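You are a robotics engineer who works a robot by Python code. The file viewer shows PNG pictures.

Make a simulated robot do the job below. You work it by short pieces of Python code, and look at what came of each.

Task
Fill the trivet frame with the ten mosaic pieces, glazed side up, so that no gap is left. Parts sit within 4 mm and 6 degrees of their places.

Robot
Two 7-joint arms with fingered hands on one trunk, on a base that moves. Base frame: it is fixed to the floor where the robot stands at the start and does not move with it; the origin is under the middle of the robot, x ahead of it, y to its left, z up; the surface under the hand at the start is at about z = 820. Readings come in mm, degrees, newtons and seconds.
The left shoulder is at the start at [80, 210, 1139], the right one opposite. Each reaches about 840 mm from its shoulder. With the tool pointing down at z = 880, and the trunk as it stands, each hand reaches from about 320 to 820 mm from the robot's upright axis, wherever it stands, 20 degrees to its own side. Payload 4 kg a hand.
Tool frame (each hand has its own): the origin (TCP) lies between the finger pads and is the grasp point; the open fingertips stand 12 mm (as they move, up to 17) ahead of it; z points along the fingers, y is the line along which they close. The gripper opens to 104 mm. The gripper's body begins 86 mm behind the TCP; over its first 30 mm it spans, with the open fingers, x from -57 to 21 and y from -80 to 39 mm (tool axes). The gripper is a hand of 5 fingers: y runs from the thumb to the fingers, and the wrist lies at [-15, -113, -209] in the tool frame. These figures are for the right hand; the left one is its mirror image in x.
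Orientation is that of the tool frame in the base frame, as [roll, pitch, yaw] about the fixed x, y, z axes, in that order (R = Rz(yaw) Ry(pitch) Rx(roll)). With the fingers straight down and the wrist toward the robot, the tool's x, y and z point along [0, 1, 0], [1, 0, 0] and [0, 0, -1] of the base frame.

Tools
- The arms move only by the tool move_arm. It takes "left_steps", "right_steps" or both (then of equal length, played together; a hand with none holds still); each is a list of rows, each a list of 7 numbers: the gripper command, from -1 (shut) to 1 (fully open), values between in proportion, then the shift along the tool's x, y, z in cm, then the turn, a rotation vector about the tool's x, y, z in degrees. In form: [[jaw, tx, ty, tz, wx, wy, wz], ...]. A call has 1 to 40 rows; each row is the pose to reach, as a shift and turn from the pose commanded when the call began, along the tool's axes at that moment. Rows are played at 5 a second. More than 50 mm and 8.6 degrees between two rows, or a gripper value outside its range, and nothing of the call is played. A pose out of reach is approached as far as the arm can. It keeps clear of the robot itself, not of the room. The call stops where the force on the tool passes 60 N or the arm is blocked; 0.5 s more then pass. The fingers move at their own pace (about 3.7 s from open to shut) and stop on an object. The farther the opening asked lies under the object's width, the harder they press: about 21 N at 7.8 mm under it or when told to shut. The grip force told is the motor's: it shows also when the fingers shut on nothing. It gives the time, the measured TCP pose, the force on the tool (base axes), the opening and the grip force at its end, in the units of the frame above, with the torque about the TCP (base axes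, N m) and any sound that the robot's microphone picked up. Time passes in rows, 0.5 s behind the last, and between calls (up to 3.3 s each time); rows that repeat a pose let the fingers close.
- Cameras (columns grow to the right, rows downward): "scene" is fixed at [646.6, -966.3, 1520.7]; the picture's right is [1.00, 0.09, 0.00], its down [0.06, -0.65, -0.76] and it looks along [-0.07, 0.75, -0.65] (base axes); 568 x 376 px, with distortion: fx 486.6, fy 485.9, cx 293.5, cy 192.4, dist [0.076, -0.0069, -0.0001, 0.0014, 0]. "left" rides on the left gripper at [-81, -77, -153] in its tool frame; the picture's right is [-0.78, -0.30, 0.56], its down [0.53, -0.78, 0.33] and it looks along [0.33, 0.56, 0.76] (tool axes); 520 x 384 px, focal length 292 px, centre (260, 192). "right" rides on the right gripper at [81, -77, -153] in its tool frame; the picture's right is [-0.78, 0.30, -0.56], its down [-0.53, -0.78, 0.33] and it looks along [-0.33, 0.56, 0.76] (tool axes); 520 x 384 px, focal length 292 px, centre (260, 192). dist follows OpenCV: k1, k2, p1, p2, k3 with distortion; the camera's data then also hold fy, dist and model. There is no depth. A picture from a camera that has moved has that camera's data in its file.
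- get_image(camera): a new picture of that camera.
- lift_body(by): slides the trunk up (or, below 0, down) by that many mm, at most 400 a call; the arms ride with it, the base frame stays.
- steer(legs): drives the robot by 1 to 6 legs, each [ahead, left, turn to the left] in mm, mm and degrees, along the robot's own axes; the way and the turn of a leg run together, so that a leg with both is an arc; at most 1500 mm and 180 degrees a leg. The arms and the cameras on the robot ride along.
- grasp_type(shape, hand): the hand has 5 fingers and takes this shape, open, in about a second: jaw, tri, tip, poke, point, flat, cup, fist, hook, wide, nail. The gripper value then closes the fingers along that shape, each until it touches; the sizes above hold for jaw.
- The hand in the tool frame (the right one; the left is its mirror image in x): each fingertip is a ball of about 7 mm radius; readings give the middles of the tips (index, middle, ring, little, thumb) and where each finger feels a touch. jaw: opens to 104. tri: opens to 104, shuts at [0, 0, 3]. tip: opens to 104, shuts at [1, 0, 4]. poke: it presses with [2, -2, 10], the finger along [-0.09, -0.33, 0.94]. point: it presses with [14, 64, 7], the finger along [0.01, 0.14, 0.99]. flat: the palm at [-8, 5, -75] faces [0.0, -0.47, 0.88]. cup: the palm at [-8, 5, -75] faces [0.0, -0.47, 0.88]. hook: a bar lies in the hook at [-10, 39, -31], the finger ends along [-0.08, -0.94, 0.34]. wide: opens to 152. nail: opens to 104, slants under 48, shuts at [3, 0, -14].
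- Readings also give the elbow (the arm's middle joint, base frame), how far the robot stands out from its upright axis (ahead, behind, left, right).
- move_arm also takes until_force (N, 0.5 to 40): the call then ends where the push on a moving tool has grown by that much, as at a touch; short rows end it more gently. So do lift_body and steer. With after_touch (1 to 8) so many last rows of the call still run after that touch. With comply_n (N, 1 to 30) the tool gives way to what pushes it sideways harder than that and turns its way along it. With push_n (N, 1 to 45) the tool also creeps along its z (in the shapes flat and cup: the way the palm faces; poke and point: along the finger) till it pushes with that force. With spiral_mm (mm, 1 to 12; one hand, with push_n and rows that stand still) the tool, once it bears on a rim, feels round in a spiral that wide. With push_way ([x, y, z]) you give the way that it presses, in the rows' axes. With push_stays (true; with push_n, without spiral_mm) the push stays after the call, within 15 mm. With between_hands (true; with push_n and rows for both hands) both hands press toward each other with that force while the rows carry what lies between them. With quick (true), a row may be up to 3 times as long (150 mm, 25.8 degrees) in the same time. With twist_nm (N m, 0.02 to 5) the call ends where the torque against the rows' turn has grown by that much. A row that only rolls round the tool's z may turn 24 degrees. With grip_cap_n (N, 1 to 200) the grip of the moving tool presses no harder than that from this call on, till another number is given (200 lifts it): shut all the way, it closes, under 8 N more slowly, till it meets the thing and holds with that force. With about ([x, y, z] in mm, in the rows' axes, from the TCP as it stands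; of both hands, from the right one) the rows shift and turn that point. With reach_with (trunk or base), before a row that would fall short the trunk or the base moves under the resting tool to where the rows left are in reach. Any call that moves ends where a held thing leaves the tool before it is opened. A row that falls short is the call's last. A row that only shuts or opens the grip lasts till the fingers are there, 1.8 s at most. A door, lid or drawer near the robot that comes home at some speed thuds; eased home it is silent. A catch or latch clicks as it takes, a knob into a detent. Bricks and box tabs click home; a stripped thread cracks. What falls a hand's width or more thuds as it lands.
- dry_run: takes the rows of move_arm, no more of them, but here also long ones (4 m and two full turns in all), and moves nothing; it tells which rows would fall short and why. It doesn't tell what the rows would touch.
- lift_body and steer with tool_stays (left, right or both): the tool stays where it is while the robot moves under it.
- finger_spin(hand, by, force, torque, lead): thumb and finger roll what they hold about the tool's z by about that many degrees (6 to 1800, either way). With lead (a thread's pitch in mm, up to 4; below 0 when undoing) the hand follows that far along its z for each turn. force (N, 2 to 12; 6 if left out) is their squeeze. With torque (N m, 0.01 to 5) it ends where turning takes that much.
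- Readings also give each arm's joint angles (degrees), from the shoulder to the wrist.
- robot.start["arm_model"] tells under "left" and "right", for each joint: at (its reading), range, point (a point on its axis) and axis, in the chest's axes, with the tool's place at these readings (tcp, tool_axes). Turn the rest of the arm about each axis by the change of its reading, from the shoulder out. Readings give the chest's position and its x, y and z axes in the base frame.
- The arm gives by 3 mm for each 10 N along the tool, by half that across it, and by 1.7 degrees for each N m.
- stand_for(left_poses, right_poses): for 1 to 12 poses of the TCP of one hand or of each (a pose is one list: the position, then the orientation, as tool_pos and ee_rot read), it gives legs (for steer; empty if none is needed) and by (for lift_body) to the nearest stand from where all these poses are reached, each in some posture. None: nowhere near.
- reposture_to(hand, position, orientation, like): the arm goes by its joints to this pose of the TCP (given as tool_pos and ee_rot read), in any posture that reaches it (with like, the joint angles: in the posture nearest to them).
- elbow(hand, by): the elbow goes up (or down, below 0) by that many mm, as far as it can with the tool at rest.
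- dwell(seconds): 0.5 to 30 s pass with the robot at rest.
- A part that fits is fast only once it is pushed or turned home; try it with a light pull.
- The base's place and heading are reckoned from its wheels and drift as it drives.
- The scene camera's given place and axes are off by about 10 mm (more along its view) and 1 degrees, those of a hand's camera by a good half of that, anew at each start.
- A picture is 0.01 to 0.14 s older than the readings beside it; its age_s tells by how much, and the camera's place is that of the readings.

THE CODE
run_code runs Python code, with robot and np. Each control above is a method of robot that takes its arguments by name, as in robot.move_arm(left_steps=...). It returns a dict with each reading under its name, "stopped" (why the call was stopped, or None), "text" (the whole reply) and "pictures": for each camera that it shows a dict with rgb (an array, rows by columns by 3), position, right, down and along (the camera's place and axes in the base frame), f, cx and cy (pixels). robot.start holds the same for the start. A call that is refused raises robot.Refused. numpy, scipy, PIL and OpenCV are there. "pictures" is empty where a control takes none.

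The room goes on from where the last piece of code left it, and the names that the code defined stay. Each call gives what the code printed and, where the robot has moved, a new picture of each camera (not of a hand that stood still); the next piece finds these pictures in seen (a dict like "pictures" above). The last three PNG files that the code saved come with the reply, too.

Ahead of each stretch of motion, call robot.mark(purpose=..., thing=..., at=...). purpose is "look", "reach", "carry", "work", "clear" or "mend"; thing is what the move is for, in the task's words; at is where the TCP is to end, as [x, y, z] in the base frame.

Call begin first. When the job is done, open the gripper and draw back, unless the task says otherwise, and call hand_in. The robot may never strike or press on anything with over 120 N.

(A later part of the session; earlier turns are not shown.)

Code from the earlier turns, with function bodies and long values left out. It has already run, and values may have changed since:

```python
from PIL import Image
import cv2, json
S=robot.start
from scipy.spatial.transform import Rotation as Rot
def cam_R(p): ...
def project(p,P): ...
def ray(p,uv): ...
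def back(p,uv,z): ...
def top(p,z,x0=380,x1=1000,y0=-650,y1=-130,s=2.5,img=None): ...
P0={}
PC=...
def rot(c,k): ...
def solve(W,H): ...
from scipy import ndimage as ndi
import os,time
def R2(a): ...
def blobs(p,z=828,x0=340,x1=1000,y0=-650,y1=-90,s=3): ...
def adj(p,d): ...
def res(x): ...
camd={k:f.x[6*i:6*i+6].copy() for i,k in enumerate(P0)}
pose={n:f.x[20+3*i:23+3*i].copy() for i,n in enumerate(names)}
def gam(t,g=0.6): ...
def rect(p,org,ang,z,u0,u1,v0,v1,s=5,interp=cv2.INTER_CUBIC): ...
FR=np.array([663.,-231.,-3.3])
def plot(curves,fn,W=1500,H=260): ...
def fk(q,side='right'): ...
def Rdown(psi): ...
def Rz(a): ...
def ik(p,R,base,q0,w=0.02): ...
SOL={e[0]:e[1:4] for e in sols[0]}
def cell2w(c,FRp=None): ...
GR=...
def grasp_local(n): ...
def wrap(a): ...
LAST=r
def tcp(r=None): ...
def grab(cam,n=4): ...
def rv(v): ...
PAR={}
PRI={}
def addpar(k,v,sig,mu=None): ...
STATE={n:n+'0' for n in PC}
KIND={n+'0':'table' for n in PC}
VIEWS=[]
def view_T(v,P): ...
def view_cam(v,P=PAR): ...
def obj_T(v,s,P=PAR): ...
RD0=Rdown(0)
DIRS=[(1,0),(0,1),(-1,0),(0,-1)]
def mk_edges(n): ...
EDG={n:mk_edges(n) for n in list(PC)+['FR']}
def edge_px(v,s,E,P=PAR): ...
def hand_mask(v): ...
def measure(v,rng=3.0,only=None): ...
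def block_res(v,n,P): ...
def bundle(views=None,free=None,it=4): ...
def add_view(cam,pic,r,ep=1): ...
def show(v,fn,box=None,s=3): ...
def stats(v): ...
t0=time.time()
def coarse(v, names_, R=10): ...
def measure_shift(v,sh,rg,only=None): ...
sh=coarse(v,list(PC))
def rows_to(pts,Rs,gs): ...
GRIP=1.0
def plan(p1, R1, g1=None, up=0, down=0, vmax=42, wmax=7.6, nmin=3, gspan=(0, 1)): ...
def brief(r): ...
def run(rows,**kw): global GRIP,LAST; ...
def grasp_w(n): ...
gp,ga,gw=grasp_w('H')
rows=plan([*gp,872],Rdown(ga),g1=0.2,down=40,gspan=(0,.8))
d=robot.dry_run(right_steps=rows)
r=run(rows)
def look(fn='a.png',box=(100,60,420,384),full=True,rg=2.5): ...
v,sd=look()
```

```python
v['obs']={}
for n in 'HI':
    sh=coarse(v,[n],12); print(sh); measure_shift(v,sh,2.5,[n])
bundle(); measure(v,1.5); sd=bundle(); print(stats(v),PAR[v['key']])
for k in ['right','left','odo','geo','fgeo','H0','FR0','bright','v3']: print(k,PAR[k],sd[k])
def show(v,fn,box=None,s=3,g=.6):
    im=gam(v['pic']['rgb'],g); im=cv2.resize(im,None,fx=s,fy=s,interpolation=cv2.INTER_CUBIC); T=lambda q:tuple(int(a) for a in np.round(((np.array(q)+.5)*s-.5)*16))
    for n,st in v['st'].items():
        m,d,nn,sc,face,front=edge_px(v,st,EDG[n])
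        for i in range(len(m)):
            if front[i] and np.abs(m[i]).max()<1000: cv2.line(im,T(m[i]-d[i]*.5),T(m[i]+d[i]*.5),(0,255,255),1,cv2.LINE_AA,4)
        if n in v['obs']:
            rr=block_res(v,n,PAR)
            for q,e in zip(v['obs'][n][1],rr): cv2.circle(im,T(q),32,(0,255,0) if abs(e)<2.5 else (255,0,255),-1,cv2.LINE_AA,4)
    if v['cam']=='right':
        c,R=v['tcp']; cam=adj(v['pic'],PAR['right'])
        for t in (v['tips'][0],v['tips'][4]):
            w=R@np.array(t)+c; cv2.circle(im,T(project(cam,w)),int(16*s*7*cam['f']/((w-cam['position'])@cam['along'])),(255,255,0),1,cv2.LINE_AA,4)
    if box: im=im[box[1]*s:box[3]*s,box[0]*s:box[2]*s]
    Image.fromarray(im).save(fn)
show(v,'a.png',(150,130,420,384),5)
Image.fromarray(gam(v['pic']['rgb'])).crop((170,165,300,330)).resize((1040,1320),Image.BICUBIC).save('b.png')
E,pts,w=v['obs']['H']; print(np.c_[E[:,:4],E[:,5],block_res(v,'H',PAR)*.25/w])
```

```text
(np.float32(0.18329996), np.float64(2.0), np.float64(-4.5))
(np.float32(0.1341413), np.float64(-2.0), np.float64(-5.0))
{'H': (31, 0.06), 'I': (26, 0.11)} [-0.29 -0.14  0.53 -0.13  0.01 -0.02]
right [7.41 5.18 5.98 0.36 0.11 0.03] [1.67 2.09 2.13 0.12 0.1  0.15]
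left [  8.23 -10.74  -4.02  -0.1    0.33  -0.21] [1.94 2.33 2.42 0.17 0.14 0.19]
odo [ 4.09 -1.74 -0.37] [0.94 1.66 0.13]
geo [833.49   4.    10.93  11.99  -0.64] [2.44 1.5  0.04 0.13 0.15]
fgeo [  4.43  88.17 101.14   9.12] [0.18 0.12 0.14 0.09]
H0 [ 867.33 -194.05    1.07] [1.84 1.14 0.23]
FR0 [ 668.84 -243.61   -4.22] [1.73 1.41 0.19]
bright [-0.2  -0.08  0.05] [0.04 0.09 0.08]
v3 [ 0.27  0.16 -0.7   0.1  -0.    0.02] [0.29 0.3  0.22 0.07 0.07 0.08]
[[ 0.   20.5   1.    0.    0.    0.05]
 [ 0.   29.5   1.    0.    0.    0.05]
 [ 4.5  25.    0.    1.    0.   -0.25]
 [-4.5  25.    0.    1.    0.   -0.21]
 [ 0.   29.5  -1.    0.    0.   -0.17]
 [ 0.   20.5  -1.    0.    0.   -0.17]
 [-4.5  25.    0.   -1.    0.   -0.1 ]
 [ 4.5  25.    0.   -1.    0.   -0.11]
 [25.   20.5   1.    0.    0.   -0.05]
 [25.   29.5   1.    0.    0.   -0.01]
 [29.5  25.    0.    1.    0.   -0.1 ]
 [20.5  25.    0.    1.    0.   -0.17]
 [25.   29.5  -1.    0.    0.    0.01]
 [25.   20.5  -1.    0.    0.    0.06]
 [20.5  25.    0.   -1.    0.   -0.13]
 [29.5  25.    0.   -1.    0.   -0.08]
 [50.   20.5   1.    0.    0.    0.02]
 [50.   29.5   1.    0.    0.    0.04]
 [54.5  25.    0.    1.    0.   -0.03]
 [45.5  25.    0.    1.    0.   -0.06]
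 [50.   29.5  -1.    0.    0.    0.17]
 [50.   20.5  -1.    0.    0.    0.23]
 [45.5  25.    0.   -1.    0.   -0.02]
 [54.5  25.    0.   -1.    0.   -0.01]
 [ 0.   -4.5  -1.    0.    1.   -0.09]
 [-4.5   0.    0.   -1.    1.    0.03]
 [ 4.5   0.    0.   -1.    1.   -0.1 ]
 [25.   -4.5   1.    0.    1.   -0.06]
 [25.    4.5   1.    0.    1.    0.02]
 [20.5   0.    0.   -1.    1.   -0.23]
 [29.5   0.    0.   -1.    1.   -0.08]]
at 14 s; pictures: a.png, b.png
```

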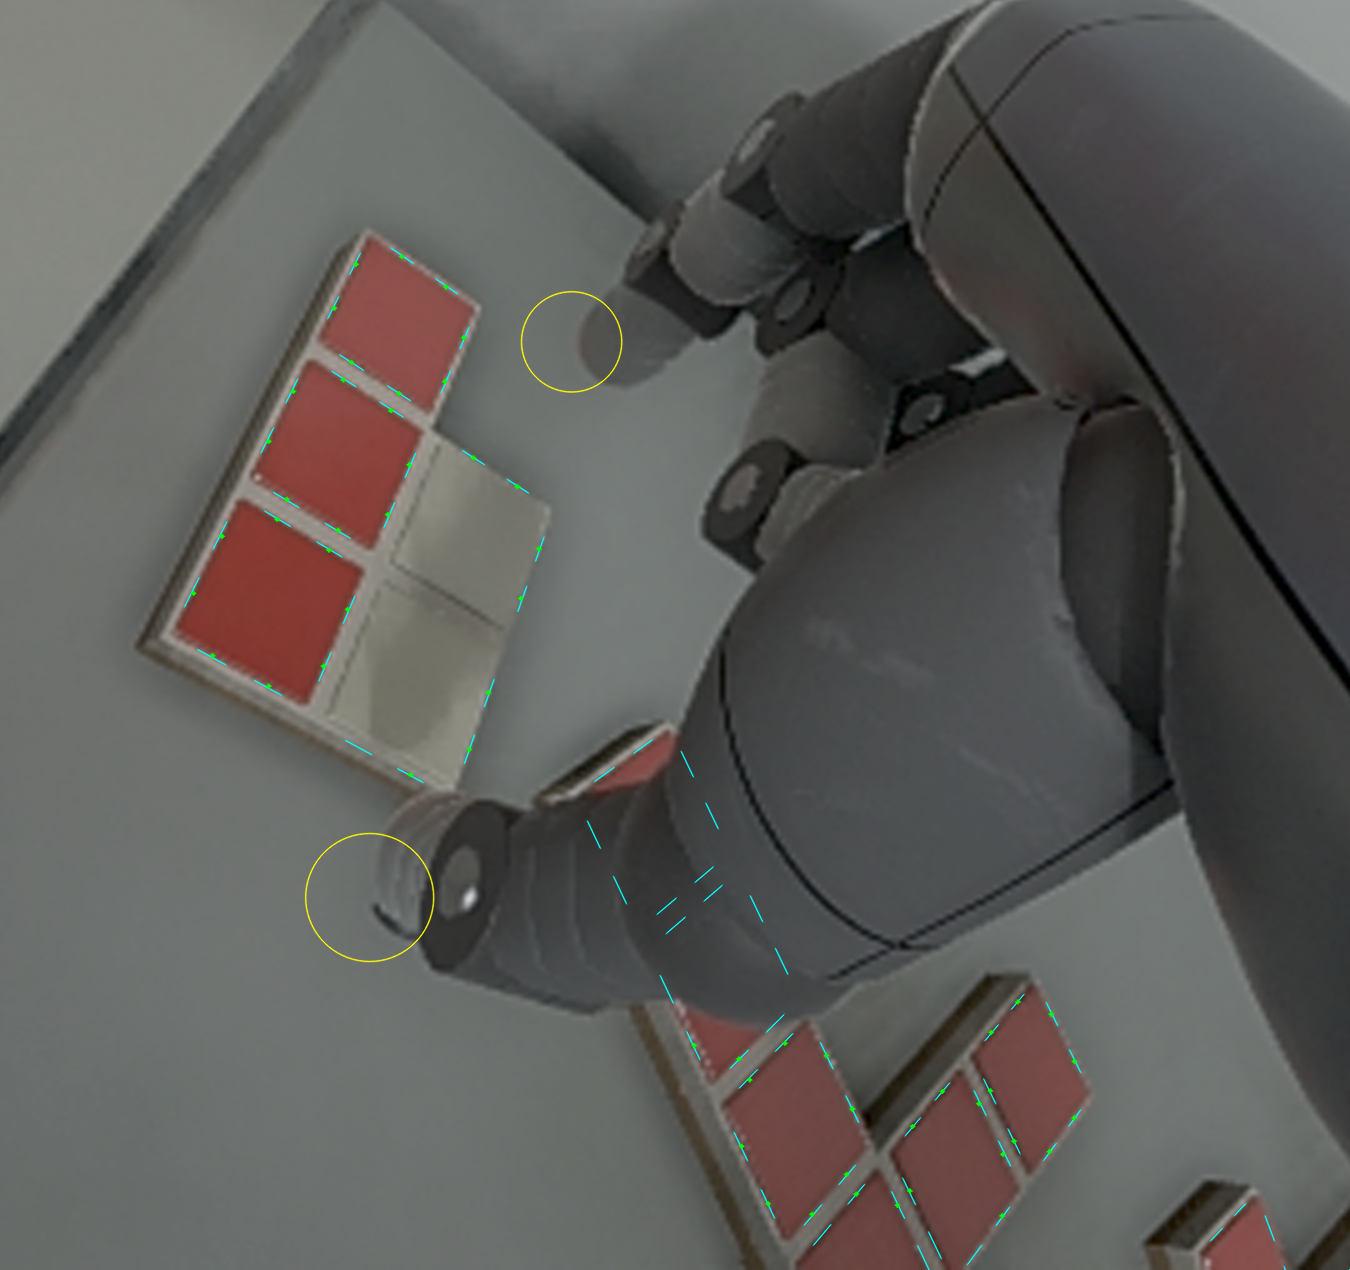

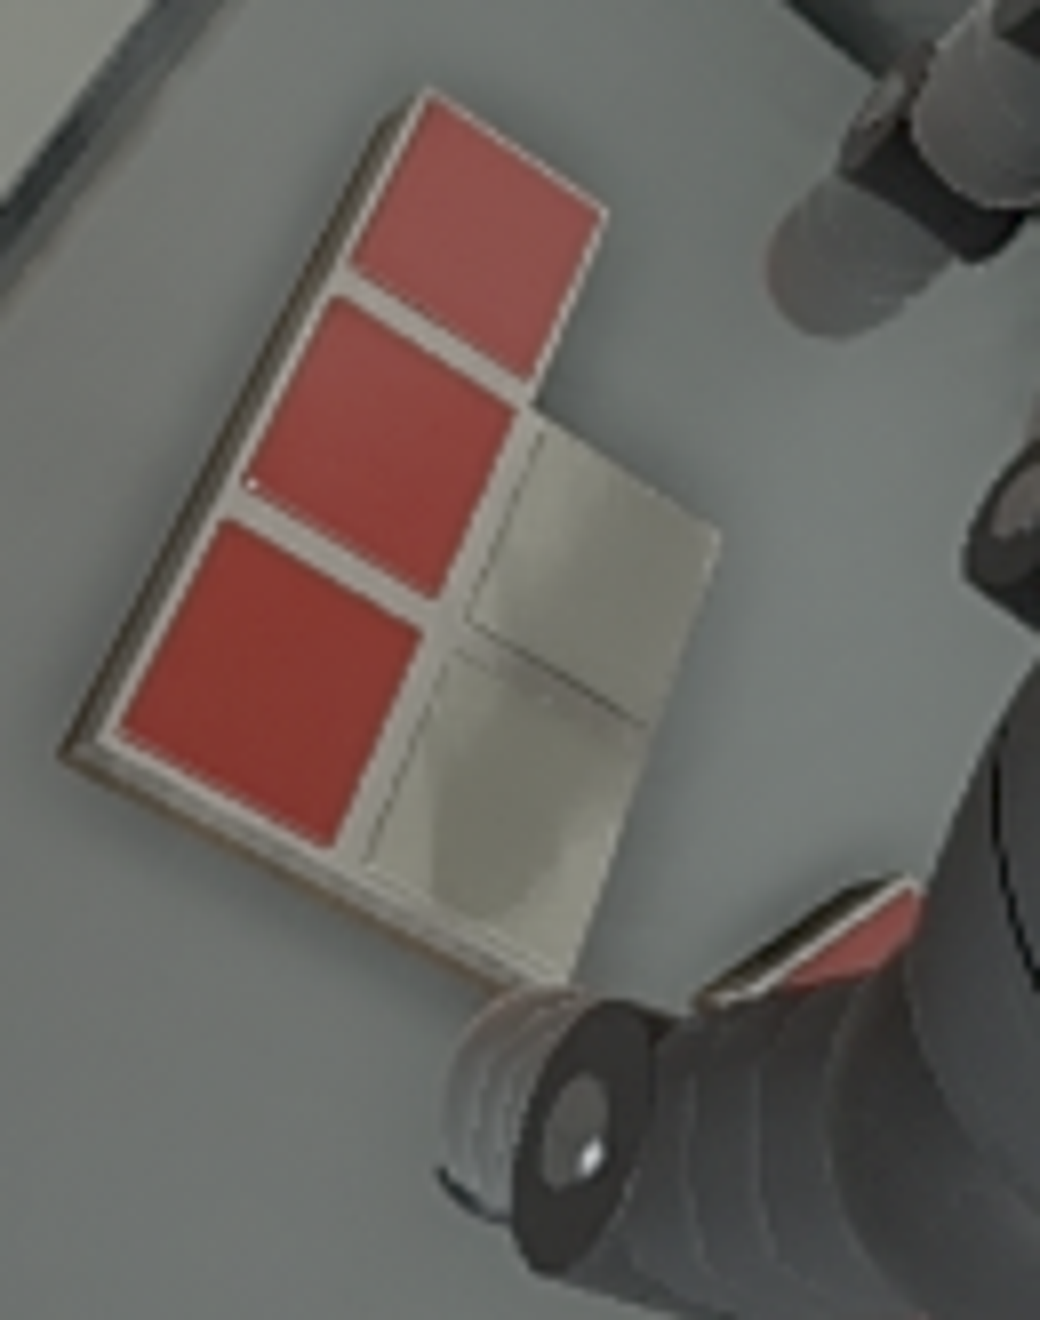

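```python
TIPOBS=[(VIEWS[4],0,(273.9,198.3),.7),(VIEWS[4],4,(237.8,302),1.2),(VIEWS[3],0,(281.8,176.5),.9),(VIEWS[3],4,(227.5,345),1.8)]
def tip_res(P):
    o=[]
    for v_,i,uv,s in TIPOBS:
        c,R=v_['tcp']; o+=list((project(adj(v_['pic'],P['right']),R@np.array(v_['tips'][i])+c)-uv)/s)
    return np.array(o)
print(tip_res({'right':np.zeros(6)}))
for u in (VIEWS[1],VIEWS[3],VIEWS[4]):
    c,R=u['tcp']; print(R.T@(u['pic']['position']-c),Rot.from_matrix(R.T@u['R0'].T).as_rotvec(degrees=True))
import inspect
def bundle(views=None,free=None,it=4):
    views=VIEWS if views is None else views
    bl=[]
    for v in views:
        for n in v['obs']:
            ks=[v['cam'],'b'+v['cam'],'geo',v['st'][n]]+(['fgeo'] if n=='FR' else [])+([v['key']] if v['cam']!='scene' else [])+(['odo'] if v['ep']==0 and v['cam']!='scene' else [])
            ks=[k for k in ks if free is None or k in free]
            if ks: bl.append((v,n,ks))
    keys=sorted({k for b in bl for k in b[2]}); ix={}; N=0
    for k in keys: ix[k]=np.arange(N,N+len(PAR[k])); N+=len(PAR[k])
    if not N: return {}
    def jac(fn,ks,r0):
        J=[]
        for k in ks:
            for j in range(len(PAR[k])):
                Q=dict(PAR); Q[k]=PAR[k].copy(); Q[k][j]+=1e-3; J.append((fn(Q)-r0)/1e-3)
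        return np.array(J).T
    for _ in range(it):
        A=np.zeros((N,N)); g=np.zeros(N)
        for k in keys: mu,sg=PRI[k]; A[ix[k],ix[k]]+=1/sg**2; g[ix[k]]+=(PAR[k]-mu)/sg**2
        if 'right' in keys:
            r0=tip_res(PAR); J=jac(tip_res,['right'],r0); I=ix['right']; A[np.ix_(I,I)]+=J.T@J; g[I]+=J.T@r0
        for v,n,ks in bl:
            r0=block_res(v,n,PAR); c=v.setdefault('JC',{}).get(n)
            if c and c[0]==ks and c[1] is v['obs'][n] and (v.get('old') or _%2): J=c[2]
            else: J=jac(lambda Q:block_res(v,n,Q),ks,r0); v['JC'][n]=(ks,v['obs'][n],J)
            c=max(1.2,1.5*np.median(np.abs(r0))); w=1/(1+(r0/c)**2); I=np.concatenate([ix[k] for k in ks])
            A[np.ix_(I,I)]+=J.T@(J*w[:,None]); g[I]+=J.T@(w*r0)
        dx=-np.linalg.solve(A,g)
        for k in keys: PAR[k]=PAR[k]+dx[ix[k]]
    sd=np.sqrt(np.diag(np.linalg.inv(A))); return {k:sd[ix[k]] for k in keys}
VS=np.array([1,1,1,.2,.2,.2])
for u in VIEWS: PRI[u['key']]=(np.zeros(6),VS)
sd=bundle(it=6)
for k in ['right','left','scene','odo','geo','fgeo','H0','FR0','bright','v1','v3','v4']: print(k,PAR[k],sd[k])
print(tip_res(PAR),grasp_w('H'))
for u in VIEWS: print(stats(u))
```

```text
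[ 0.96  6.93  0.48  8.19  0.83  2.44 -1.36 -0.31]
[  83.1   -75.31 -150.88] [-38.84  38.54 143.47]
[  81.08  -76.03 -151.99] [-38.72  38.32 143.57]
[  82.35  -75.15 -152.66] [-38.54  38.63 143.5 ]
right [-0.03  4.49  0.18  0.39  0.1   0.05] [0.54 0.67 1.22 0.15 0.13 0.17]
left [ 3.17 -3.33 -4.44 -0.13  0.26 -0.1 ] [1.73 1.91 1.66 0.23 0.21 0.26]
scene [ 4.31  5.18 -3.53 -0.02  1.16  0.39] [2.81 1.55 1.2  0.05 0.16 0.13]
odo [ 2.56 -3.77 -0.24] [1.36 1.79 0.22]
geo [834.14   4.    10.91  11.99  -0.67] [1.15 1.5  0.05 0.13 0.15]
fgeo [  4.43  88.2  101.1    9.04] [0.18 0.13 0.14 0.09]
H0 [ 860.66 -187.34    1.13] [1.04 0.94 0.24]
FR0 [ 662.31 -237.2    -4.13] [1.   0.91 0.21]
bright [-0.19 -0.09  0.07] [0.04 0.09 0.08]
v1 [ 0.08  0.32  0.02  0.05  0.07 -0.02] [0.97 0.97 0.61 0.12 0.12 0.19]
v3 [ 2.07  1.56 -1.21  0.14 -0.04  0.11] [0.77 0.85 0.6  0.13 0.13 0.14]
v4 [-2.12 -1.4   0.96 -0.12  0.03  0.01] [0.77 0.86 0.63 0.14 0.15 0.14]
[ 0.3   0.82  0.1   3.64  0.28 -2.04 -1.64 -3.55] (array([ 873.1 , -184.09]), np.float64(1.1311225507614893), 2)
{'A': (34, 0.16), 'B': (34, 0.15), 'C': (34, 0.14), 'D': (26, 0.12), 'E': (37, 0.15), 'F': (34, 0.19), 'G': (36, 0.11), 'H': (29, 0.21), 'I': (46, 0.26), 'J': (30, 0.05), 'FR': (47, 0.1)}
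{'A': (29, 0.05), 'B': (43, 0.07), 'C': (36, 0.07), 'D': (31, 0.06), 'E': (40, 0.14), 'F': (37, 0.14), 'G': (9, 0.07), 'I': (28, 0.24), 'J': (30, 0.05), 'FR': (29, 0.04)}
{'A': (38, 0.06), 'H': (32, 0.1), 'I': (45, 0.25), 'FR': (47, 0.09)}
{'A': (11, 0.04), 'B': (24, 0.09), 'D': (12, 0.11), 'E': (12, 0.08), 'H': (32, 0.05), 'I': (46, 0.17), 'FR': (46, 0.11)}
{'H': (31, 0.06), 'I': (26, 0.13)}
at 14 s; pictures: none, as the robot has not moved
```

```python
MP=np.array([81.,-77,-153]); MR=Rot.from_matrix([u['tcp'][1].T@u['R0'].T for u in (VIEWS[1],VIEWS[3],VIEWS[4])]).mean().as_matrix()
def rigid(v):
    c,R=v['tcp']; v['raw']=(c,R,v['pic']['position'],v['R0']); R2_=v['R0'].T@MR.T
    Rm=Rot.from_matrix([R,R2_]).mean().as_matrix(); cm=(c+v['pic']['position']-Rm@MP)/2
    v['tcp']=(cm,Rm); v['pic']=dict(v['pic']); v['pic']['position']=cm+Rm@MP; v['R0']=(Rm@MR).T
    v['pic']['right'],v['pic']['down'],v['pic']['along']=v['R0']; PRI[v['key']]=(np.zeros(6),VS); v['mask']=hand_mask(v)
VS=np.array([.8,.8,.8,.18,.18,.18])
for u in (VIEWS[1],VIEWS[3],VIEWS[4]): rigid(u); u['old']=False
print(tip_res({'right':np.zeros(6)}))
sd=bundle(it=6)
for k in ['right','left','scene','odo','geo','fgeo','H0','FR0','bright','v1','v3','v4']: print(k,PAR[k],sd[k])
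def true_tcp(v):
    Rv,tv=view_T(v,PAR); return Rv@v['tcp'][0]+tv,Rv@v['tcp'][1]
print(tip_res(PAR),grasp_w('H'),true_tcp(v)[0])
# side-face profiles: height below tile top
def side_prof(v,n,a,b,zs):
    R,t=obj_T(v,v['st'][n]); al=np.linspace(0,1,60)[:,None]; xy=np.array(a)*(1-al)+np.array(b)*al
    W=np.dstack([np.repeat(xy[:,None],len(zs),1),np.tile(zs,(60,1))])@R.T+t; uv=project(view_cam(v),W).astype(np.float32)
    return cv2.remap(v['pic']['flt'],uv[...,0],uv[...,1],cv2.INTER_CUBIC).mean(0).T
zs=np.arange(-16,5,.1)
plot([('H +y',zs,side_prof(v,'H',(0,37),(45,37),zs)),('H -x',zs,side_prof(v,'H',(-12,0),(-12,30),zs)),('I',zs,side_prof(v,'I',(25,12),(55,12),zs)),('F scene',zs,side_prof(VIEWS[0],'F',(20,13),(80,13),zs)),('I v1',zs,side_prof(VIEWS[1],'I',(-12,0),(-12,55),zs))],'a.png')
for u in VIEWS:
    E,pts,w=u['obs']['I']; m,d,nn,sc,_,_=edge_px(u,'I0',E); rr=block_res(u,'I',PAR)*.25/w/sc; o={}
    for c in PC['I']:
        k=np.linalg.norm(E[:,:2]-np.array(c)*25,axis=1)<6
        if k.sum()>=7: o[c]=((rr[k][:,None]*E[k,2:4]).sum(0)/4).round(1).tolist()
    print(o)
```

```text
[-1.13  1.94 -0.85  4.1   0.07  2.6  -1.62 -1.01]
right [-0.88  2.77  1.49  0.33  0.14  0.11] [0.52 0.63 1.2  0.14 0.12 0.16]
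left [ 3.05 -3.87 -3.69 -0.09  0.27 -0.07] [1.67 1.83 1.61 0.23 0.21 0.25]
scene [ 3.47  4.71 -2.89 -0.02  1.25  0.47] [2.55 1.48 1.12 0.05 0.15 0.12]
odo [ 2.16 -2.48 -0.3 ] [1.16 1.59 0.21]
geo [833.8    4.    10.91  11.99  -0.67] [1.09 1.5  0.05 0.13 0.15]
fgeo [  4.42  88.23 101.13   9.05] [0.18 0.13 0.14 0.09]
H0 [ 861.5  -186.78    1.  ] [0.94 0.82 0.22]
FR0 [ 662.96 -236.24   -4.25] [0.9  0.79 0.19]
bright [-0.19 -0.08  0.06] [0.04 0.09 0.08]
v1 [ 0.01  0.21 -0.19  0.01  0.03  0.  ] [0.79 0.78 0.51 0.11 0.11 0.17]
v3 [ 1.71  0.96 -1.12  0.11 -0.01  0.05] [0.63 0.7  0.49 0.12 0.12 0.13]
v4 [-1.74 -0.87  1.18 -0.09  0.02 -0.01] [0.64 0.71 0.52 0.12 0.14 0.13]
[-0.22 -1.14 -0.17  2.55  0.72  0.22 -1.16 -1.89] (array([ 873.94, -183.56]), np.float64(0.9988613950617378), 2) [ 868.43 -181.87  872.98]
{(0, 0): [-0.4, -1.0], (0, 1): [-0.0, 0.1], (0, 2): [0.0, -0.2], (0, 3): [0.1, 0.6], (1, 0): [0.1, 0.1], (2, 0): [0.5, 0.1]}
{(2, 0): [0.5, -0.2]}
{(0, 0): [-0.6, -0.3], (0, 1): [0.3, -0.1], (0, 2): [0.1, -0.4], (0, 3): [0.1, 0.3], (1, 0): [-0.2, 0.1]}
{(0, 0): [-0.7, -0.4], (0, 1): [0.0, -0.1], (0, 2): [0.1, -0.2], (0, 3): [-0.1, 0.3], (1, 0): [-0.5, 0.0]}
{(0, 1): [0.1, -0.0], (2, 0): [0.0, 0.0]}
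at 14 s; pictures: a.png
```

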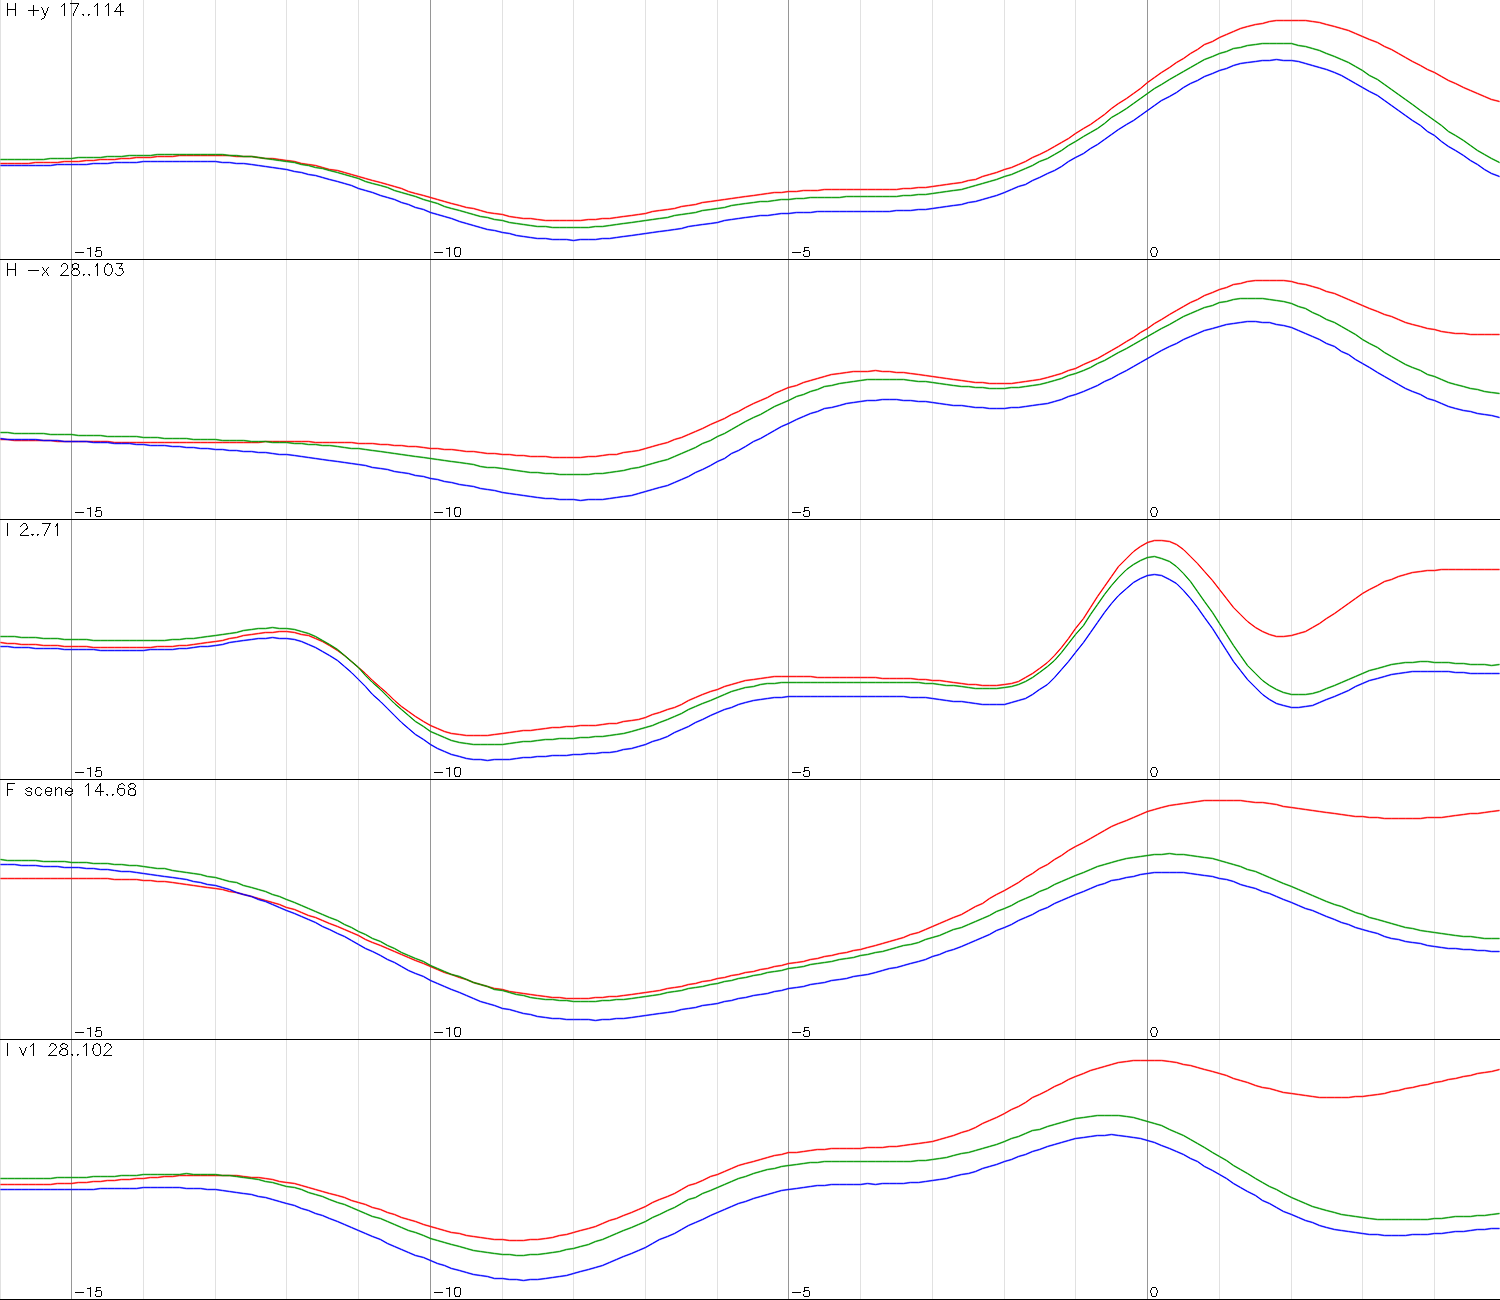

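```python
# geo: tile top z, floor lift, tile half, body half, body dz, pitch, z of tile edges that face the camera
addpar('geo',[*PAR['geo'],25.2,-.4],[5,3,.5,.5,.4,1,.4],[832,6,11,12.1,-.6,25,-.4]); PAR['geo'][1]=6
PRI['fgeo']=(np.array([4,89.5,102,9]),np.array([2,3,3,1.]))
def edge_px(v,s,E,P=PAR):
    g=P['geo']; fg=P['fgeo']; ty=E[:,5].astype(int); nrm=E[:,2:4]
    inner=np.abs(nrm)@fg[1:3]; R,tt=obj_T(v,s,P); cam=view_cam(v,P); cl=R.T@(cam['position']-tt)
    o=np.choose(ty,[g[2],g[3],inner,inner+fg[3]]); xy=E[:,:2]*(g[5]/25)+nrm*o[:,None]
    face=((cl[:2]-xy)*nrm).sum(1)/abs(cl[2]); z=np.where(ty==1,g[4],np.where((ty==0)&(face>0),g[6],0.))
    m=np.c_[xy,z]; t=np.c_[-nrm[:,1],nrm[:,0],0*z]*E[:,4:5]; n3=np.c_[nrm,0*z]
    W=np.stack([m,m-t,m+t,m+n3])@R.T+tt
    uv=project(cam,W); d=(uv[2]-uv[1])/2; nn=np.c_[-d[:,1],d[:,0]]; nn/=np.linalg.norm(nn,axis=1)[:,None]
    sc=((uv[3]-uv[0])*nn).sum(1); nn*=np.sign(sc)[:,None]
    return uv[0],d,nn,np.abs(sc),face,(W[0]-cam['position'])@cam['along']>20
for u in VIEWS: u['JC']={}; u['old']=False
bundle(it=4)
for u in VIEWS: measure(u,1.5)
sd=bundle(it=4)
for k in ['right','left','scene','odo','geo','fgeo','H0','FR0','bright','v1','v3','v4']: print(k,PAR[k],sd[k])
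def grasp_local(n):
    k,ox,oy=SOL[n]; c,h,w=GR[n]
    return R2(-90*k)@(np.array(c)-[ox,oy])*PAR['geo'][5],h-90*k,w
print(tip_res(PAR),grasp_w('H'),true_tcp(v)[0])
for u in VIEWS: print(stats(u))
```

```text
right [-0.99  2.56  0.36  0.33  0.14  0.15] [0.52 0.63 1.24 0.14 0.12 0.16]
left [-0.42 -4.38 -3.97 -0.11  0.22  0.01] [1.86 1.84 1.61 0.23 0.21 0.25]
scene [  1.91   6.84 -13.44  -0.     1.27   0.51] [2.6  1.56 2.61 0.05 0.15 0.12]
odo [-2.29 -4.18 -0.34] [1.54 1.63 0.21]
geo [830.79   6.    11.07  12.13  -0.81  25.36  -0.23] [1.3  3.   0.06 0.14 0.16 0.08 0.12]
fgeo [  4.35  89.35 102.43   9.14] [0.19 0.28 0.32 0.09]
H0 [ 863.65 -186.58    0.98] [1.06 0.83 0.23]
FR0 [ 662.69 -236.38   -4.32] [0.91 0.79 0.19]
bright [-0.24 -0.09  0.08] [0.04 0.1  0.08]
v1 [-0.07  0.11  0.41 -0.01  0.05  0.02] [0.79 0.78 0.53 0.11 0.11 0.17]
v3 [ 0.22  0.23 -0.5   0.06  0.01  0.01] [0.72 0.72 0.51 0.12 0.12 0.13]
v4 [-0.2  -0.09 -0.06 -0.04 -0.06  0.03] [0.73 0.73 0.6  0.13 0.14 0.13]
[-0.11 -0.78  0.17  2.23  0.73  0.6  -0.86 -2.26] (array([ 876.28, -183.32]), np.float64(0.9800622504908176), 2) [ 869.98 -181.09  871.74]
{'A': (34, 0.15), 'B': (35, 0.14), 'C': (34, 0.14), 'D': (27, 0.1), 'E': (37, 0.13), 'F': (34, 0.16), 'G': (37, 0.11), 'H': (29, 0.18), 'I': (46, 0.26), 'J': (30, 0.05), 'FR': (48, 0.1)}
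{'A': (29, 0.04), 'B': (43, 0.08), 'C': (36, 0.07), 'D': (30, 0.05), 'E': (40, 0.12), 'F': (37, 0.14), 'G': (4, 0.07), 'I': (30, 0.24), 'J': (30, 0.07), 'FR': (30, 0.04)}
{'A': (38, 0.06), 'H': (32, 0.09), 'I': (45, 0.22), 'FR': (47, 0.09)}
{'A': (11, 0.05), 'B': (24, 0.13), 'D': (12, 0.12), 'E': (8, 0.09), 'H': (32, 0.05), 'I': (43, 0.21), 'FR': (49, 0.09)}
{'H': (29, 0.07), 'I': (26, 0.1)}
at 14 s; pictures: none, as the robot has not moved
```

```python
for n in 'IFEA':
  print(n)
  for u in VIEWS:
    if n not in u['obs']: continue
    E,pts,w=u['obs'][n]; m,d,nn,sc,_,_=edge_px(u,n+'0',E); rr=block_res(u,n,PAR)*.25/w/sc; s=u['key']+' '
    for c,col in PC[n].items():
        if col=='w': continue
        k=np.linalg.norm(E[:,:2]-np.array(c)*25,axis=1)<6; s+=f'{c}:'
        for dd in DIRS:
            kk=k&(E[:,2]==dd[0])&(E[:,3]==dd[1]); s+=f'{rr[kk].mean():5.1f}' if kk.any() else '    -'
        s+=' |'
    print(s)
Image.fromarray(np.hstack([gam(rect(view_cam(u),PAR['I0'],PAR['I0'][2],PAR['geo'][0],-20,70,-20,95,6)[0],.5) for u in VIEWS[2:]])).save('a.png')
```

```text
I
v0 (0, 0): -0.6 -1.5  0.2  0.3 |(0, 1):  0.3 -1.6  0.3 -1.9 |(0, 2):  0.4 -1.9  0.2 -1.5 |(0, 3):  0.6  0.6  0.1 -1.2 |(1, 0): -0.8  1.3 -0.9  0.4 |(2, 0):  0.1  0.7 -0.7  0.3 |
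v1 (0, 0): -1.8 -0.7  0.7  0.1 |(0, 1):  0.5 -0.9  0.6 -1.0 |(0, 2):  0.6    -  0.5 -0.7 |(0, 3):    -    -    -    - |(1, 0): -2.3  0.7 -1.1  0.3 |(2, 0):  0.3  0.6 -1.0  0.6 |
v2 (0, 0): -1.3 -0.5  0.2  0.0 |(0, 1):  0.8 -0.6  0.4 -0.4 |(0, 2):  0.6 -1.1  0.4 -0.3 |(0, 3):  0.8  0.2  0.5 -0.3 |(1, 0): -1.6  0.3 -0.8  0.0 |(2, 0):    -  0.2 -0.4  0.1 |
v3 (0, 0): -1.1 -0.6  0.2 -0.0 |(0, 1):  0.4 -0.8  0.3 -0.7 |(0, 2):    - -1.1  0.1 -0.7 |(0, 3):  0.3  0.1  0.5 -0.5 |(1, 0): -1.6  0.4 -0.5  0.1 |(2, 0): -0.2  0.3 -0.3  0.1 |
v4 (0, 0):  0.0  0.1    -    - |(0, 1):  0.2 -0.2  0.0  0.0 |(0, 2):    -    - -0.0  0.2 |(0, 3):    -    -    -    - |(1, 0): -0.2  0.1 -0.0  0.0 |(2, 0):  0.0  0.1  0.1  0.1 |
F
v0 (0, 1): -0.4  0.4  0.0  0.1 |(1, 1): -0.5  0.3 -0.7  0.1 |(2, 1): -0.6  0.3 -0.6  0.2 |(3, 1):  0.1  0.3 -0.4  0.2 |
v1 (0, 1): -0.6 -0.1  0.2  0.1 |(1, 1): -0.7  0.2 -0.5  0.3 |(2, 1): -1.1  0.0 -0.6  0.1 |(3, 1):  0.1  0.3 -0.4  0.3 |
E
v0 (1, 3):    -    -  0.2 -0.8 |(1, 2):  0.0 -1.3 -0.7  0.7 |(0, 2): -0.2  0.1 -0.1    - |(1, 0): -0.7  0.3  0.3  0.2 |(2, 0):  0.2  0.5 -0.5 -0.2 |
v1 (1, 3):    - -0.2 -0.4 -0.2 |(1, 2):    - -0.5 -1.2  0.2 |(0, 2): -1.2 -0.2 -0.1 -0.1 |(1, 0): -1.9  0.3  0.4 -0.2 |(2, 0):  0.3  0.5 -1.1 -0.1 |
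v3 (1, 3):  0.2 -0.2    -    - |(1, 2):    -    -    -    - |(0, 2):    -    -    -    - |(1, 0):    -    -  0.3  0.1 |(2, 0):    -    -  0.0  0.1 |
A
v0 (0, 0): -0.7 -0.2  0.1  0.9 |(1, 0): -0.9  0.2 -1.3  0.6 |(2, 0): -1.3  0.2 -1.1  1.4 |(3, 0):  0.2  0.4 -0.8    - |
v1 (0, 0): -0.0    - -0.2  0.0 |(1, 0): -0.2 -0.0 -0.3 -0.0 |(2, 0): -0.5 -0.0 -0.2 -0.0 |(3, 0):  0.1 -0.0 -0.1 -0.0 |
v2 (0, 0): -0.1  0.0  0.0 -0.0 |(1, 0): -0.2  0.1 -0.1  0.0 |(2, 0): -0.3 -0.0 -0.1  0.0 |(3, 0):  0.1  0.1 -0.1  0.1 |
v3 (0, 0):    -    -    -    - |(1, 0):    -    -    -    - |(2, 0): -0.0    -    - -0.1 |(3, 0): -0.1  0.1  0.0  0.0 |
at 14 s; pictures: a.png
```

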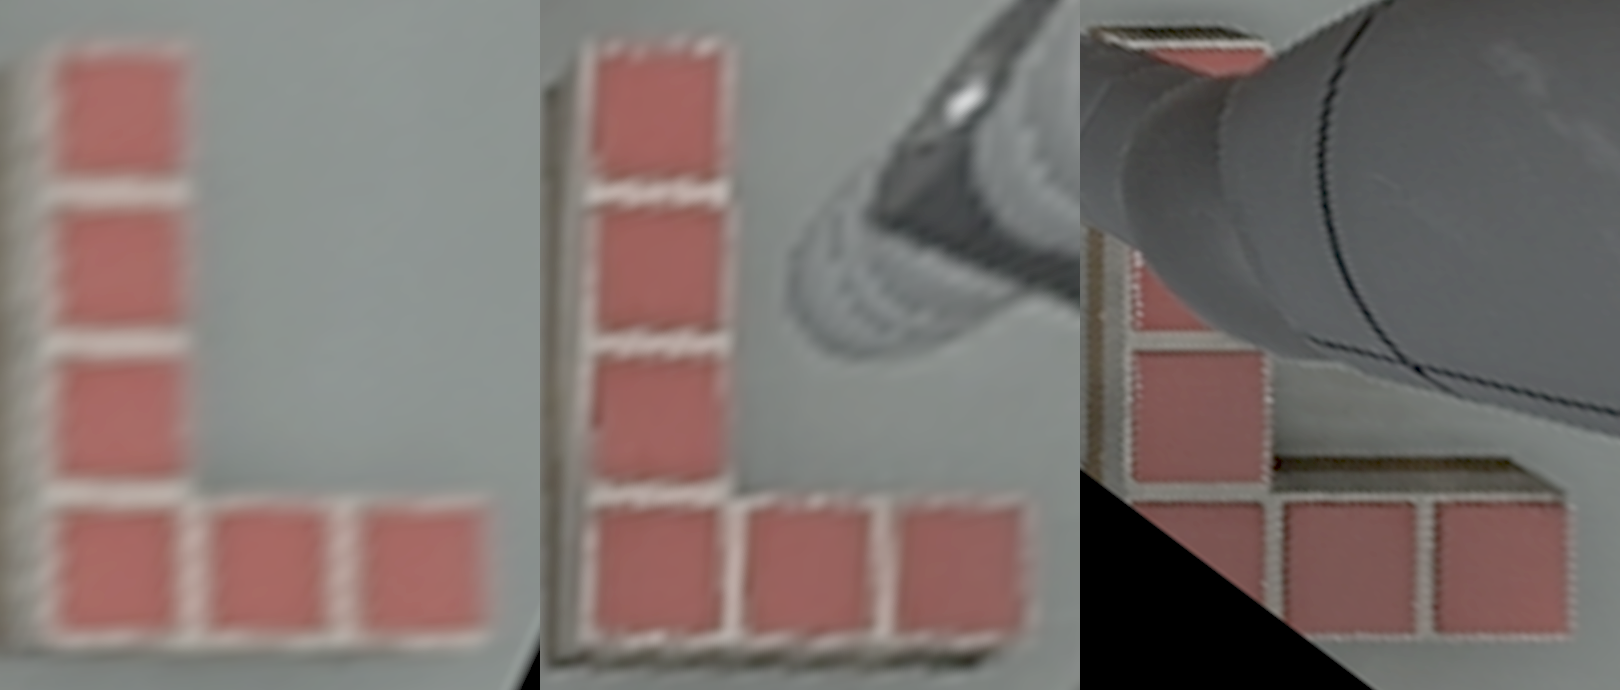

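```python
_measure=measure
def measure(v,rng=3.,only=None):
    _measure(v,rng,only)
    for n in list(v['obs']):
        if n=='FR' or (only and n not in only): continue
        E,pts,w=v['obs'][n]; sc=edge_px(v,v['st'][n],E)[3]; w=w.copy()
        for i,e in enumerate(E):
            if e[5]==0:
                nb=tuple(int(a) for a in np.round(e[:2]/25)+e[2:4])
                if PC[n].get(nb,'w')!='w': w[i]*=np.interp(sc[i]*3.2,[2,3.2],[.25,1])
        v['obs'][n]=(E,pts,w)
for u in VIEWS: measure(u,1.5)
sd=bundle(it=3); print(PAR['geo'],PAR['fgeo'])
CUR=true_tcp(v)
def tcp(): return CUR
def read_tcp(r): return np.array(r['right_tool_pos'],float),Rot.from_euler('xyz',r['right_ee_rot'],degrees=True).as_matrix()
def brief(r):
    print('t',r['clock'],'stop:',r['stopped'],'pos',r['right_tool_pos'],'rot',r['right_ee_rot'],'F',r['right_wrist_force'],'w',r['right_width'],'grip',r['right_grip_force'],'tips',r['right_fingertips'][0],r['right_fingertips'][4],'elb',r['right_elbow'],'q',r['right_joint angles'])
    for k in r:
        if k not in S and k!='pictures' and not k.startswith('left') and 'allow' not in k: print('   ',k,r[k])
def run(rows,**kw):
    global LAST,GRIP,CUR
    LAST=robot.move_arm(right_steps=rows,**kw); GRIP=rows[-1][0]; brief(LAST); c,R=CUR
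    CUR=(c+R@np.array(rows[-1][1:4])*10,R@rv(rows[-1][4:]))
    if LAST['stopped'] or 'push_n' in kw or 'comply_n' in kw or np.linalg.norm(CUR[0]-read_tcp(LAST)[0])>4: CUR=read_tcp(LAST); print('   (pose from reading)')
    return LAST
def eul(R): return wrap(Rot.from_matrix(R@RD0.T).as_euler('xyz',degrees=True))
def look(fn='a.png',box=(110,90,400,384),rg=2.5,show_=True):
    global CUR
    v=add_view('right',grab('right'),LAST); rigid(v)
    c,R=CUR; PAR[v['key']]=np.r_[c-v['tcp'][0],Rot.from_matrix(R@v['tcp'][1].T).as_rotvec(degrees=True)]*.6
    held=[n for n in PC if KIND[v['st'][n]]=='hand']; rest=[n for n in v['st'] if n not in held]
    measure(v,rg+.5,rest)
    for n in held:
        sh=coarse(v,[n],8); measure_shift(v,sh,3,[n])
    fr={v['key'],*[s for s in v['st'].values() if not any(s in [u['st'][n] for n in u['obs']] for u in VIEWS[:-1])]}
    bundle([v],fr,it=4); measure(v,2); bundle([v],fr,it=3); measure(v,1.25)
    for u in VIEWS[:-1]: u['old']=True
    sd=bundle(it=2); CUR=true_tcp(v); print(v['key'],stats(v),'d',PAR[v['key']]); print('   tcp',CUR[0],eul(CUR[1]),'vs expected',CUR[0]-c,eul(CUR[1])-eul(R))
    if show_: show(v,fn,box,4)
    return v,sd
gp,ga,gw=grasp_w('H'); zt=PAR['geo'][0]
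robot.mark(purpose='reach',thing='mosaic piece 1 (red and white P shape)',at=[*gp.round(1).tolist(),831])
zs=[864,854,845,839,836]+list(np.arange(834.5,826,-.8)); c,R=CUR; fr=[.4,.85,1]+[1]*30
rows=rows_to([np.r_[c[:2]+(gp-c[:2])*f,z+zt-830.8] for z,f in zip(zs,fr)],[Rdown(ga)]*len(zs),[GRIP]*len(zs))
r=run(rows,until_force=2.5)
v,sd=look(); print('tcp above tile top',CUR[0][2]-PAR['geo'][0],PAR['geo'],grasp_w('H'))
```

```text
[831.34   6.    10.88  12.13  -0.78  25.23  -0.31] [  4.25  89.29 102.27   9.13]
t 17.5 stop: stopped in row 14 (right hand): the force on the tool changed by as much as was asked; the commanded pose now lies on the row's line, as far along as the tool got pos [876.7, -182.0, 831.8] rot [179.9, 0.1, 90.7] F [-0.4, -0.1, 0.3] w 64.1 grip 0.0 tips [0.2, 38.7, 3.7] [0.2, -39.1, 3.1] elb [484.9, -324.7, 1046.1] q [38.4, 52.4, -47.3, 44.2, 19.0, -52.3, 28.1]
    right_touch [[4.3, 42.3, 12.6], None, None, None, None]
    stopped in row 14 (right hand) the force on the tool changed by as much as was asked; the commanded pose now lies on the row's line, as far along as the tool got
   (pose from reading)
v5 {'H': (22, 0.07), 'I': (14, 0.08)} d [ 0.19 -0.04 -0.31  0.02  0.05  0.04]
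   tcp [ 877.09 -181.69  831.06] [ 0.   -0.04  0.74] vs expected [ 0.39  0.31 -0.74] [0.1  0.06 0.04]
tcp above tile top -0.6607619065862309 [831.72   6.    10.88  12.12  -0.82  25.21  -0.38] (array([ 875.95, -183.09]), np.float64(1.0695406289405582), 2)
at 17 s; pictures: scene, right, a.png
```

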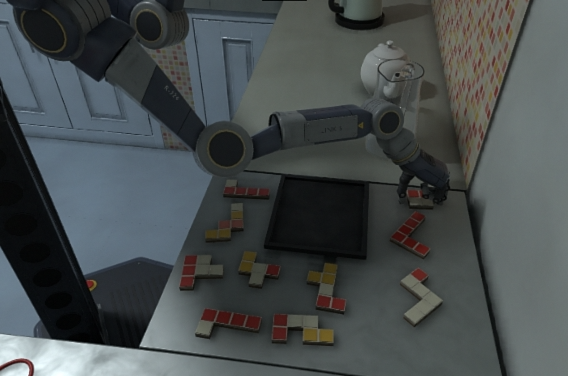

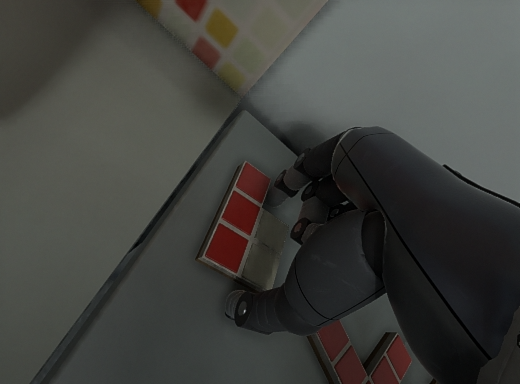

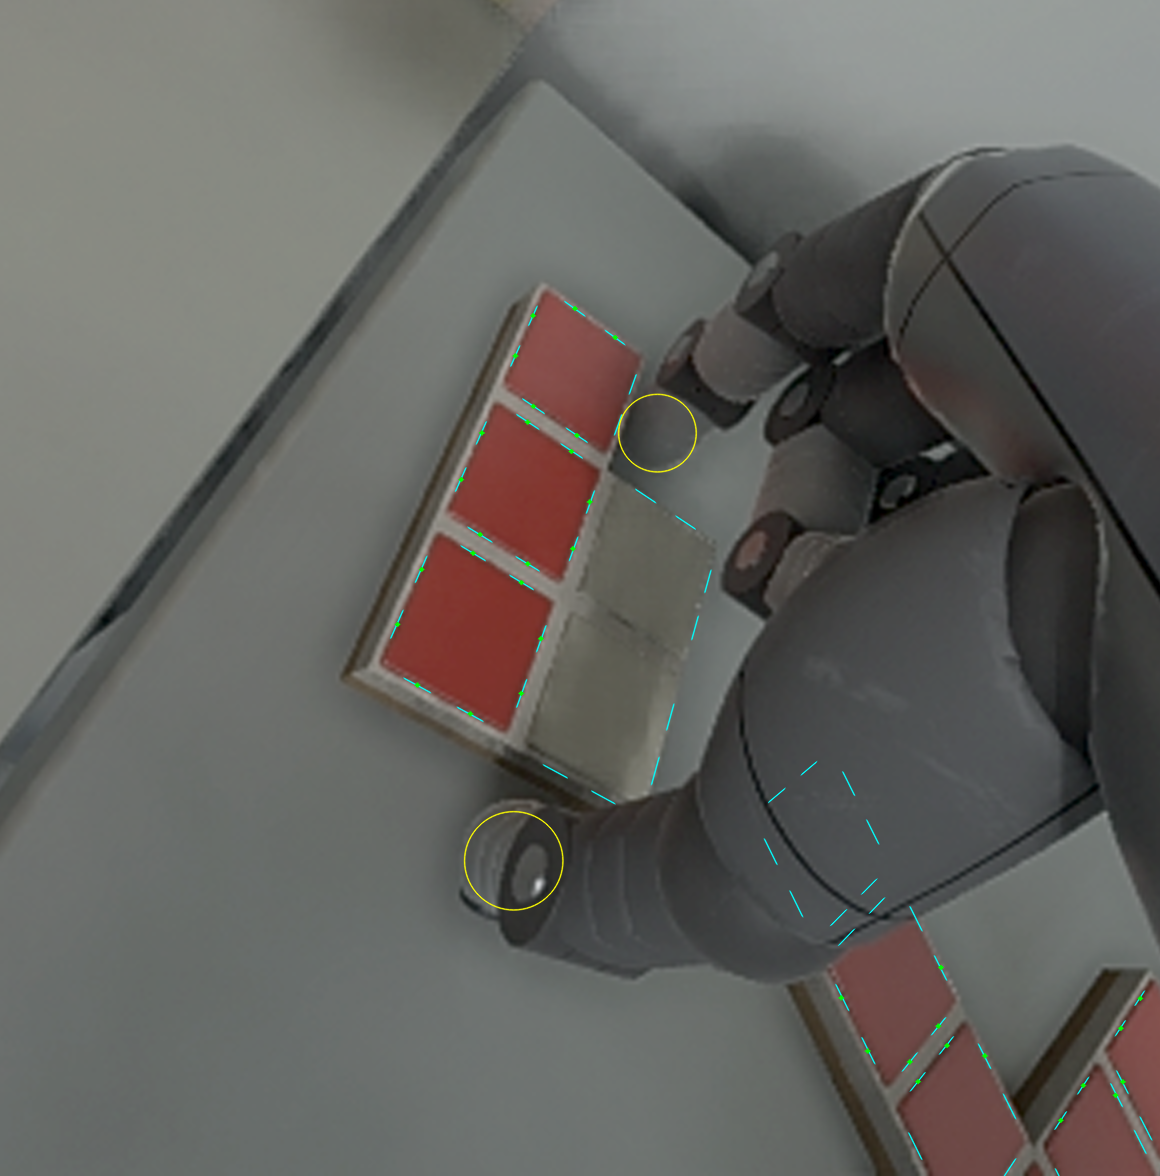

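```python
gp,ga,gw=grasp_w('H'); z=CUR[0][2]+1.0
rows=rows_to([np.r_[gp,z]]*3,[Rdown(ga)]*3,[GRIP-.05,-1,-1])
r=run(rows,grip_cap_n=10)
def newstate(n,kind,val,sig):
    i=0
    while f'{n}{i}' in PAR: i+=1
    s=f'{n}{i}'; addpar(s,val,sig); KIND[s]=kind; STATE[n]=s; return s
def to_hand(n):
    R,t=obj_T(VIEWS[-1],STATE[n]); c,Rt=CUR; H=Rt@RD0.T; Rl=H.T@R; tl=H.T@(t-c); a=np.degrees(np.arctan2(Rl[1,0],Rl[0,0])); w=Rot.from_matrix(Rl@rv([0,0,-a])).as_rotvec(degrees=True)
    return newstate(n,'hand',[tl[0],tl[1],a,tl[2],w[0],w[1]],[5,5,5,3,5,5])
s=to_hand('H'); print(PAR[s]); v,sd=look(); print(PAR[s],sd[s]); print(r['text'])
```

```text
t 18.2 stop: stopped in row 2 (right hand): the held thing left the tool; the commanded pose is now the measured one pos [873.8, -184.8, 832.8] rot [180.0, 0.1, 91.3] F [-0.1, 0.6, 0.4] w 46.5 grip 10.0 tips [-0.1, 29.2, 4.1] [0.0, -31.5, 2.7] elb [485.7, -329.2, 1045.0] q [39.0, 52.0, -47.3, 45.0, 19.4, -52.6, 27.1]
    right_touch [[0.9, 26.0, 6.4], None, None, None, [-0.5, -25.5, 3.0]]
    stopped in row 2 (right hand) the held thing left the tool; the commanded pose is now the measured one
   (pose from reading)
[-10.43  -1.32  -0.23  -1.09   0.1    0.  ]
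v6 {'I': (18, 0.05), 'H': (23, 0.04)} d [ 0.21  0.48 -0.59  0.05  0.01  0.04]
   tcp [ 874.91 -184.04  831.58] [ 0.04 -0.01  1.28] vs expected [ 1.11  0.76 -1.22] [ 0.14 -0.01 -0.02]
[-12.57  -2.52  -0.65  -0.1   -0.62  -0.41] [0.72 0.63 0.27 1.17 0.84 0.5 ]
clock: 18.2
left_tool_pos: [538.9, 80.0, 1188.3]
left_ee_rot: [180.0, 0.0, 120.1]
left_wrist_force: [0.1, -0.5, 0.8]
left_ft_torque: [0.01, 0.0, -0.03]
left_width: 103.7
left_grip_force: 0.1
left_shape: jaw
left_fingertips: [[-5.5, 57.4, 2.9], [11.0, 59.4, 3.8], [27.7, 60.0, -0.1], [42.9, 57.2, -19.1], [0.5, -59.2, 1.7]]
left_joint angles: [-49.6, 71.7, 16.2, 85.3, -43.2, -115.5, 6.8]
left_elbow: [313.0, -12.6, 1128.5]
right_tool_pos: [873.8, -184.8, 832.8]
right_ee_rot: [180.0, 0.1, 91.3]
right_wrist_force: [-0.1, 0.6, 0.4]
right_ft_torque: [0.02, -0.03, 0.04]
right_width: 46.5
right_grip_force: 10.0
right_shape: tip
right_fingertips: [[-0.1, 29.2, 4.1], [-9.5, -4.1, -48.9], [-24.8, -7.4, -56.6], [-36.3, -8.1, -63.1], [0.0, -31.5, 2.7]]
right_touch: [[0.9, 26.0, 6.4], -, -, -, [-0.5, -25.5, 3.0]]
right_joint angles: [39.0, 52.0, -47.3, 45.0, 19.4, -52.6, 27.1]
right_elbow: [485.7, -329.2, 1045.0]
right joints allow a turn about the tool's z of: [50.0, -50.0]
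trunk travel left (down, up): [-615.0, 225.0]
robot x, y, heading: [90.2, -131.6, 30.5]
stands out: [708.0, 270.0, 299.0, 503.0]
chest position: [92.1, -136.3, 1239.5]
chest axes: [[0.8647, 0.5023, -0.0029], [-0.5023, 0.8647, 0.0017], [0.0034, 0.0, 1.0]]
stopped in row 2 (right hand): the held thing left the tool; the commanded pose is now the measured one
at 18 s; pictures: scene, right, a.png
```

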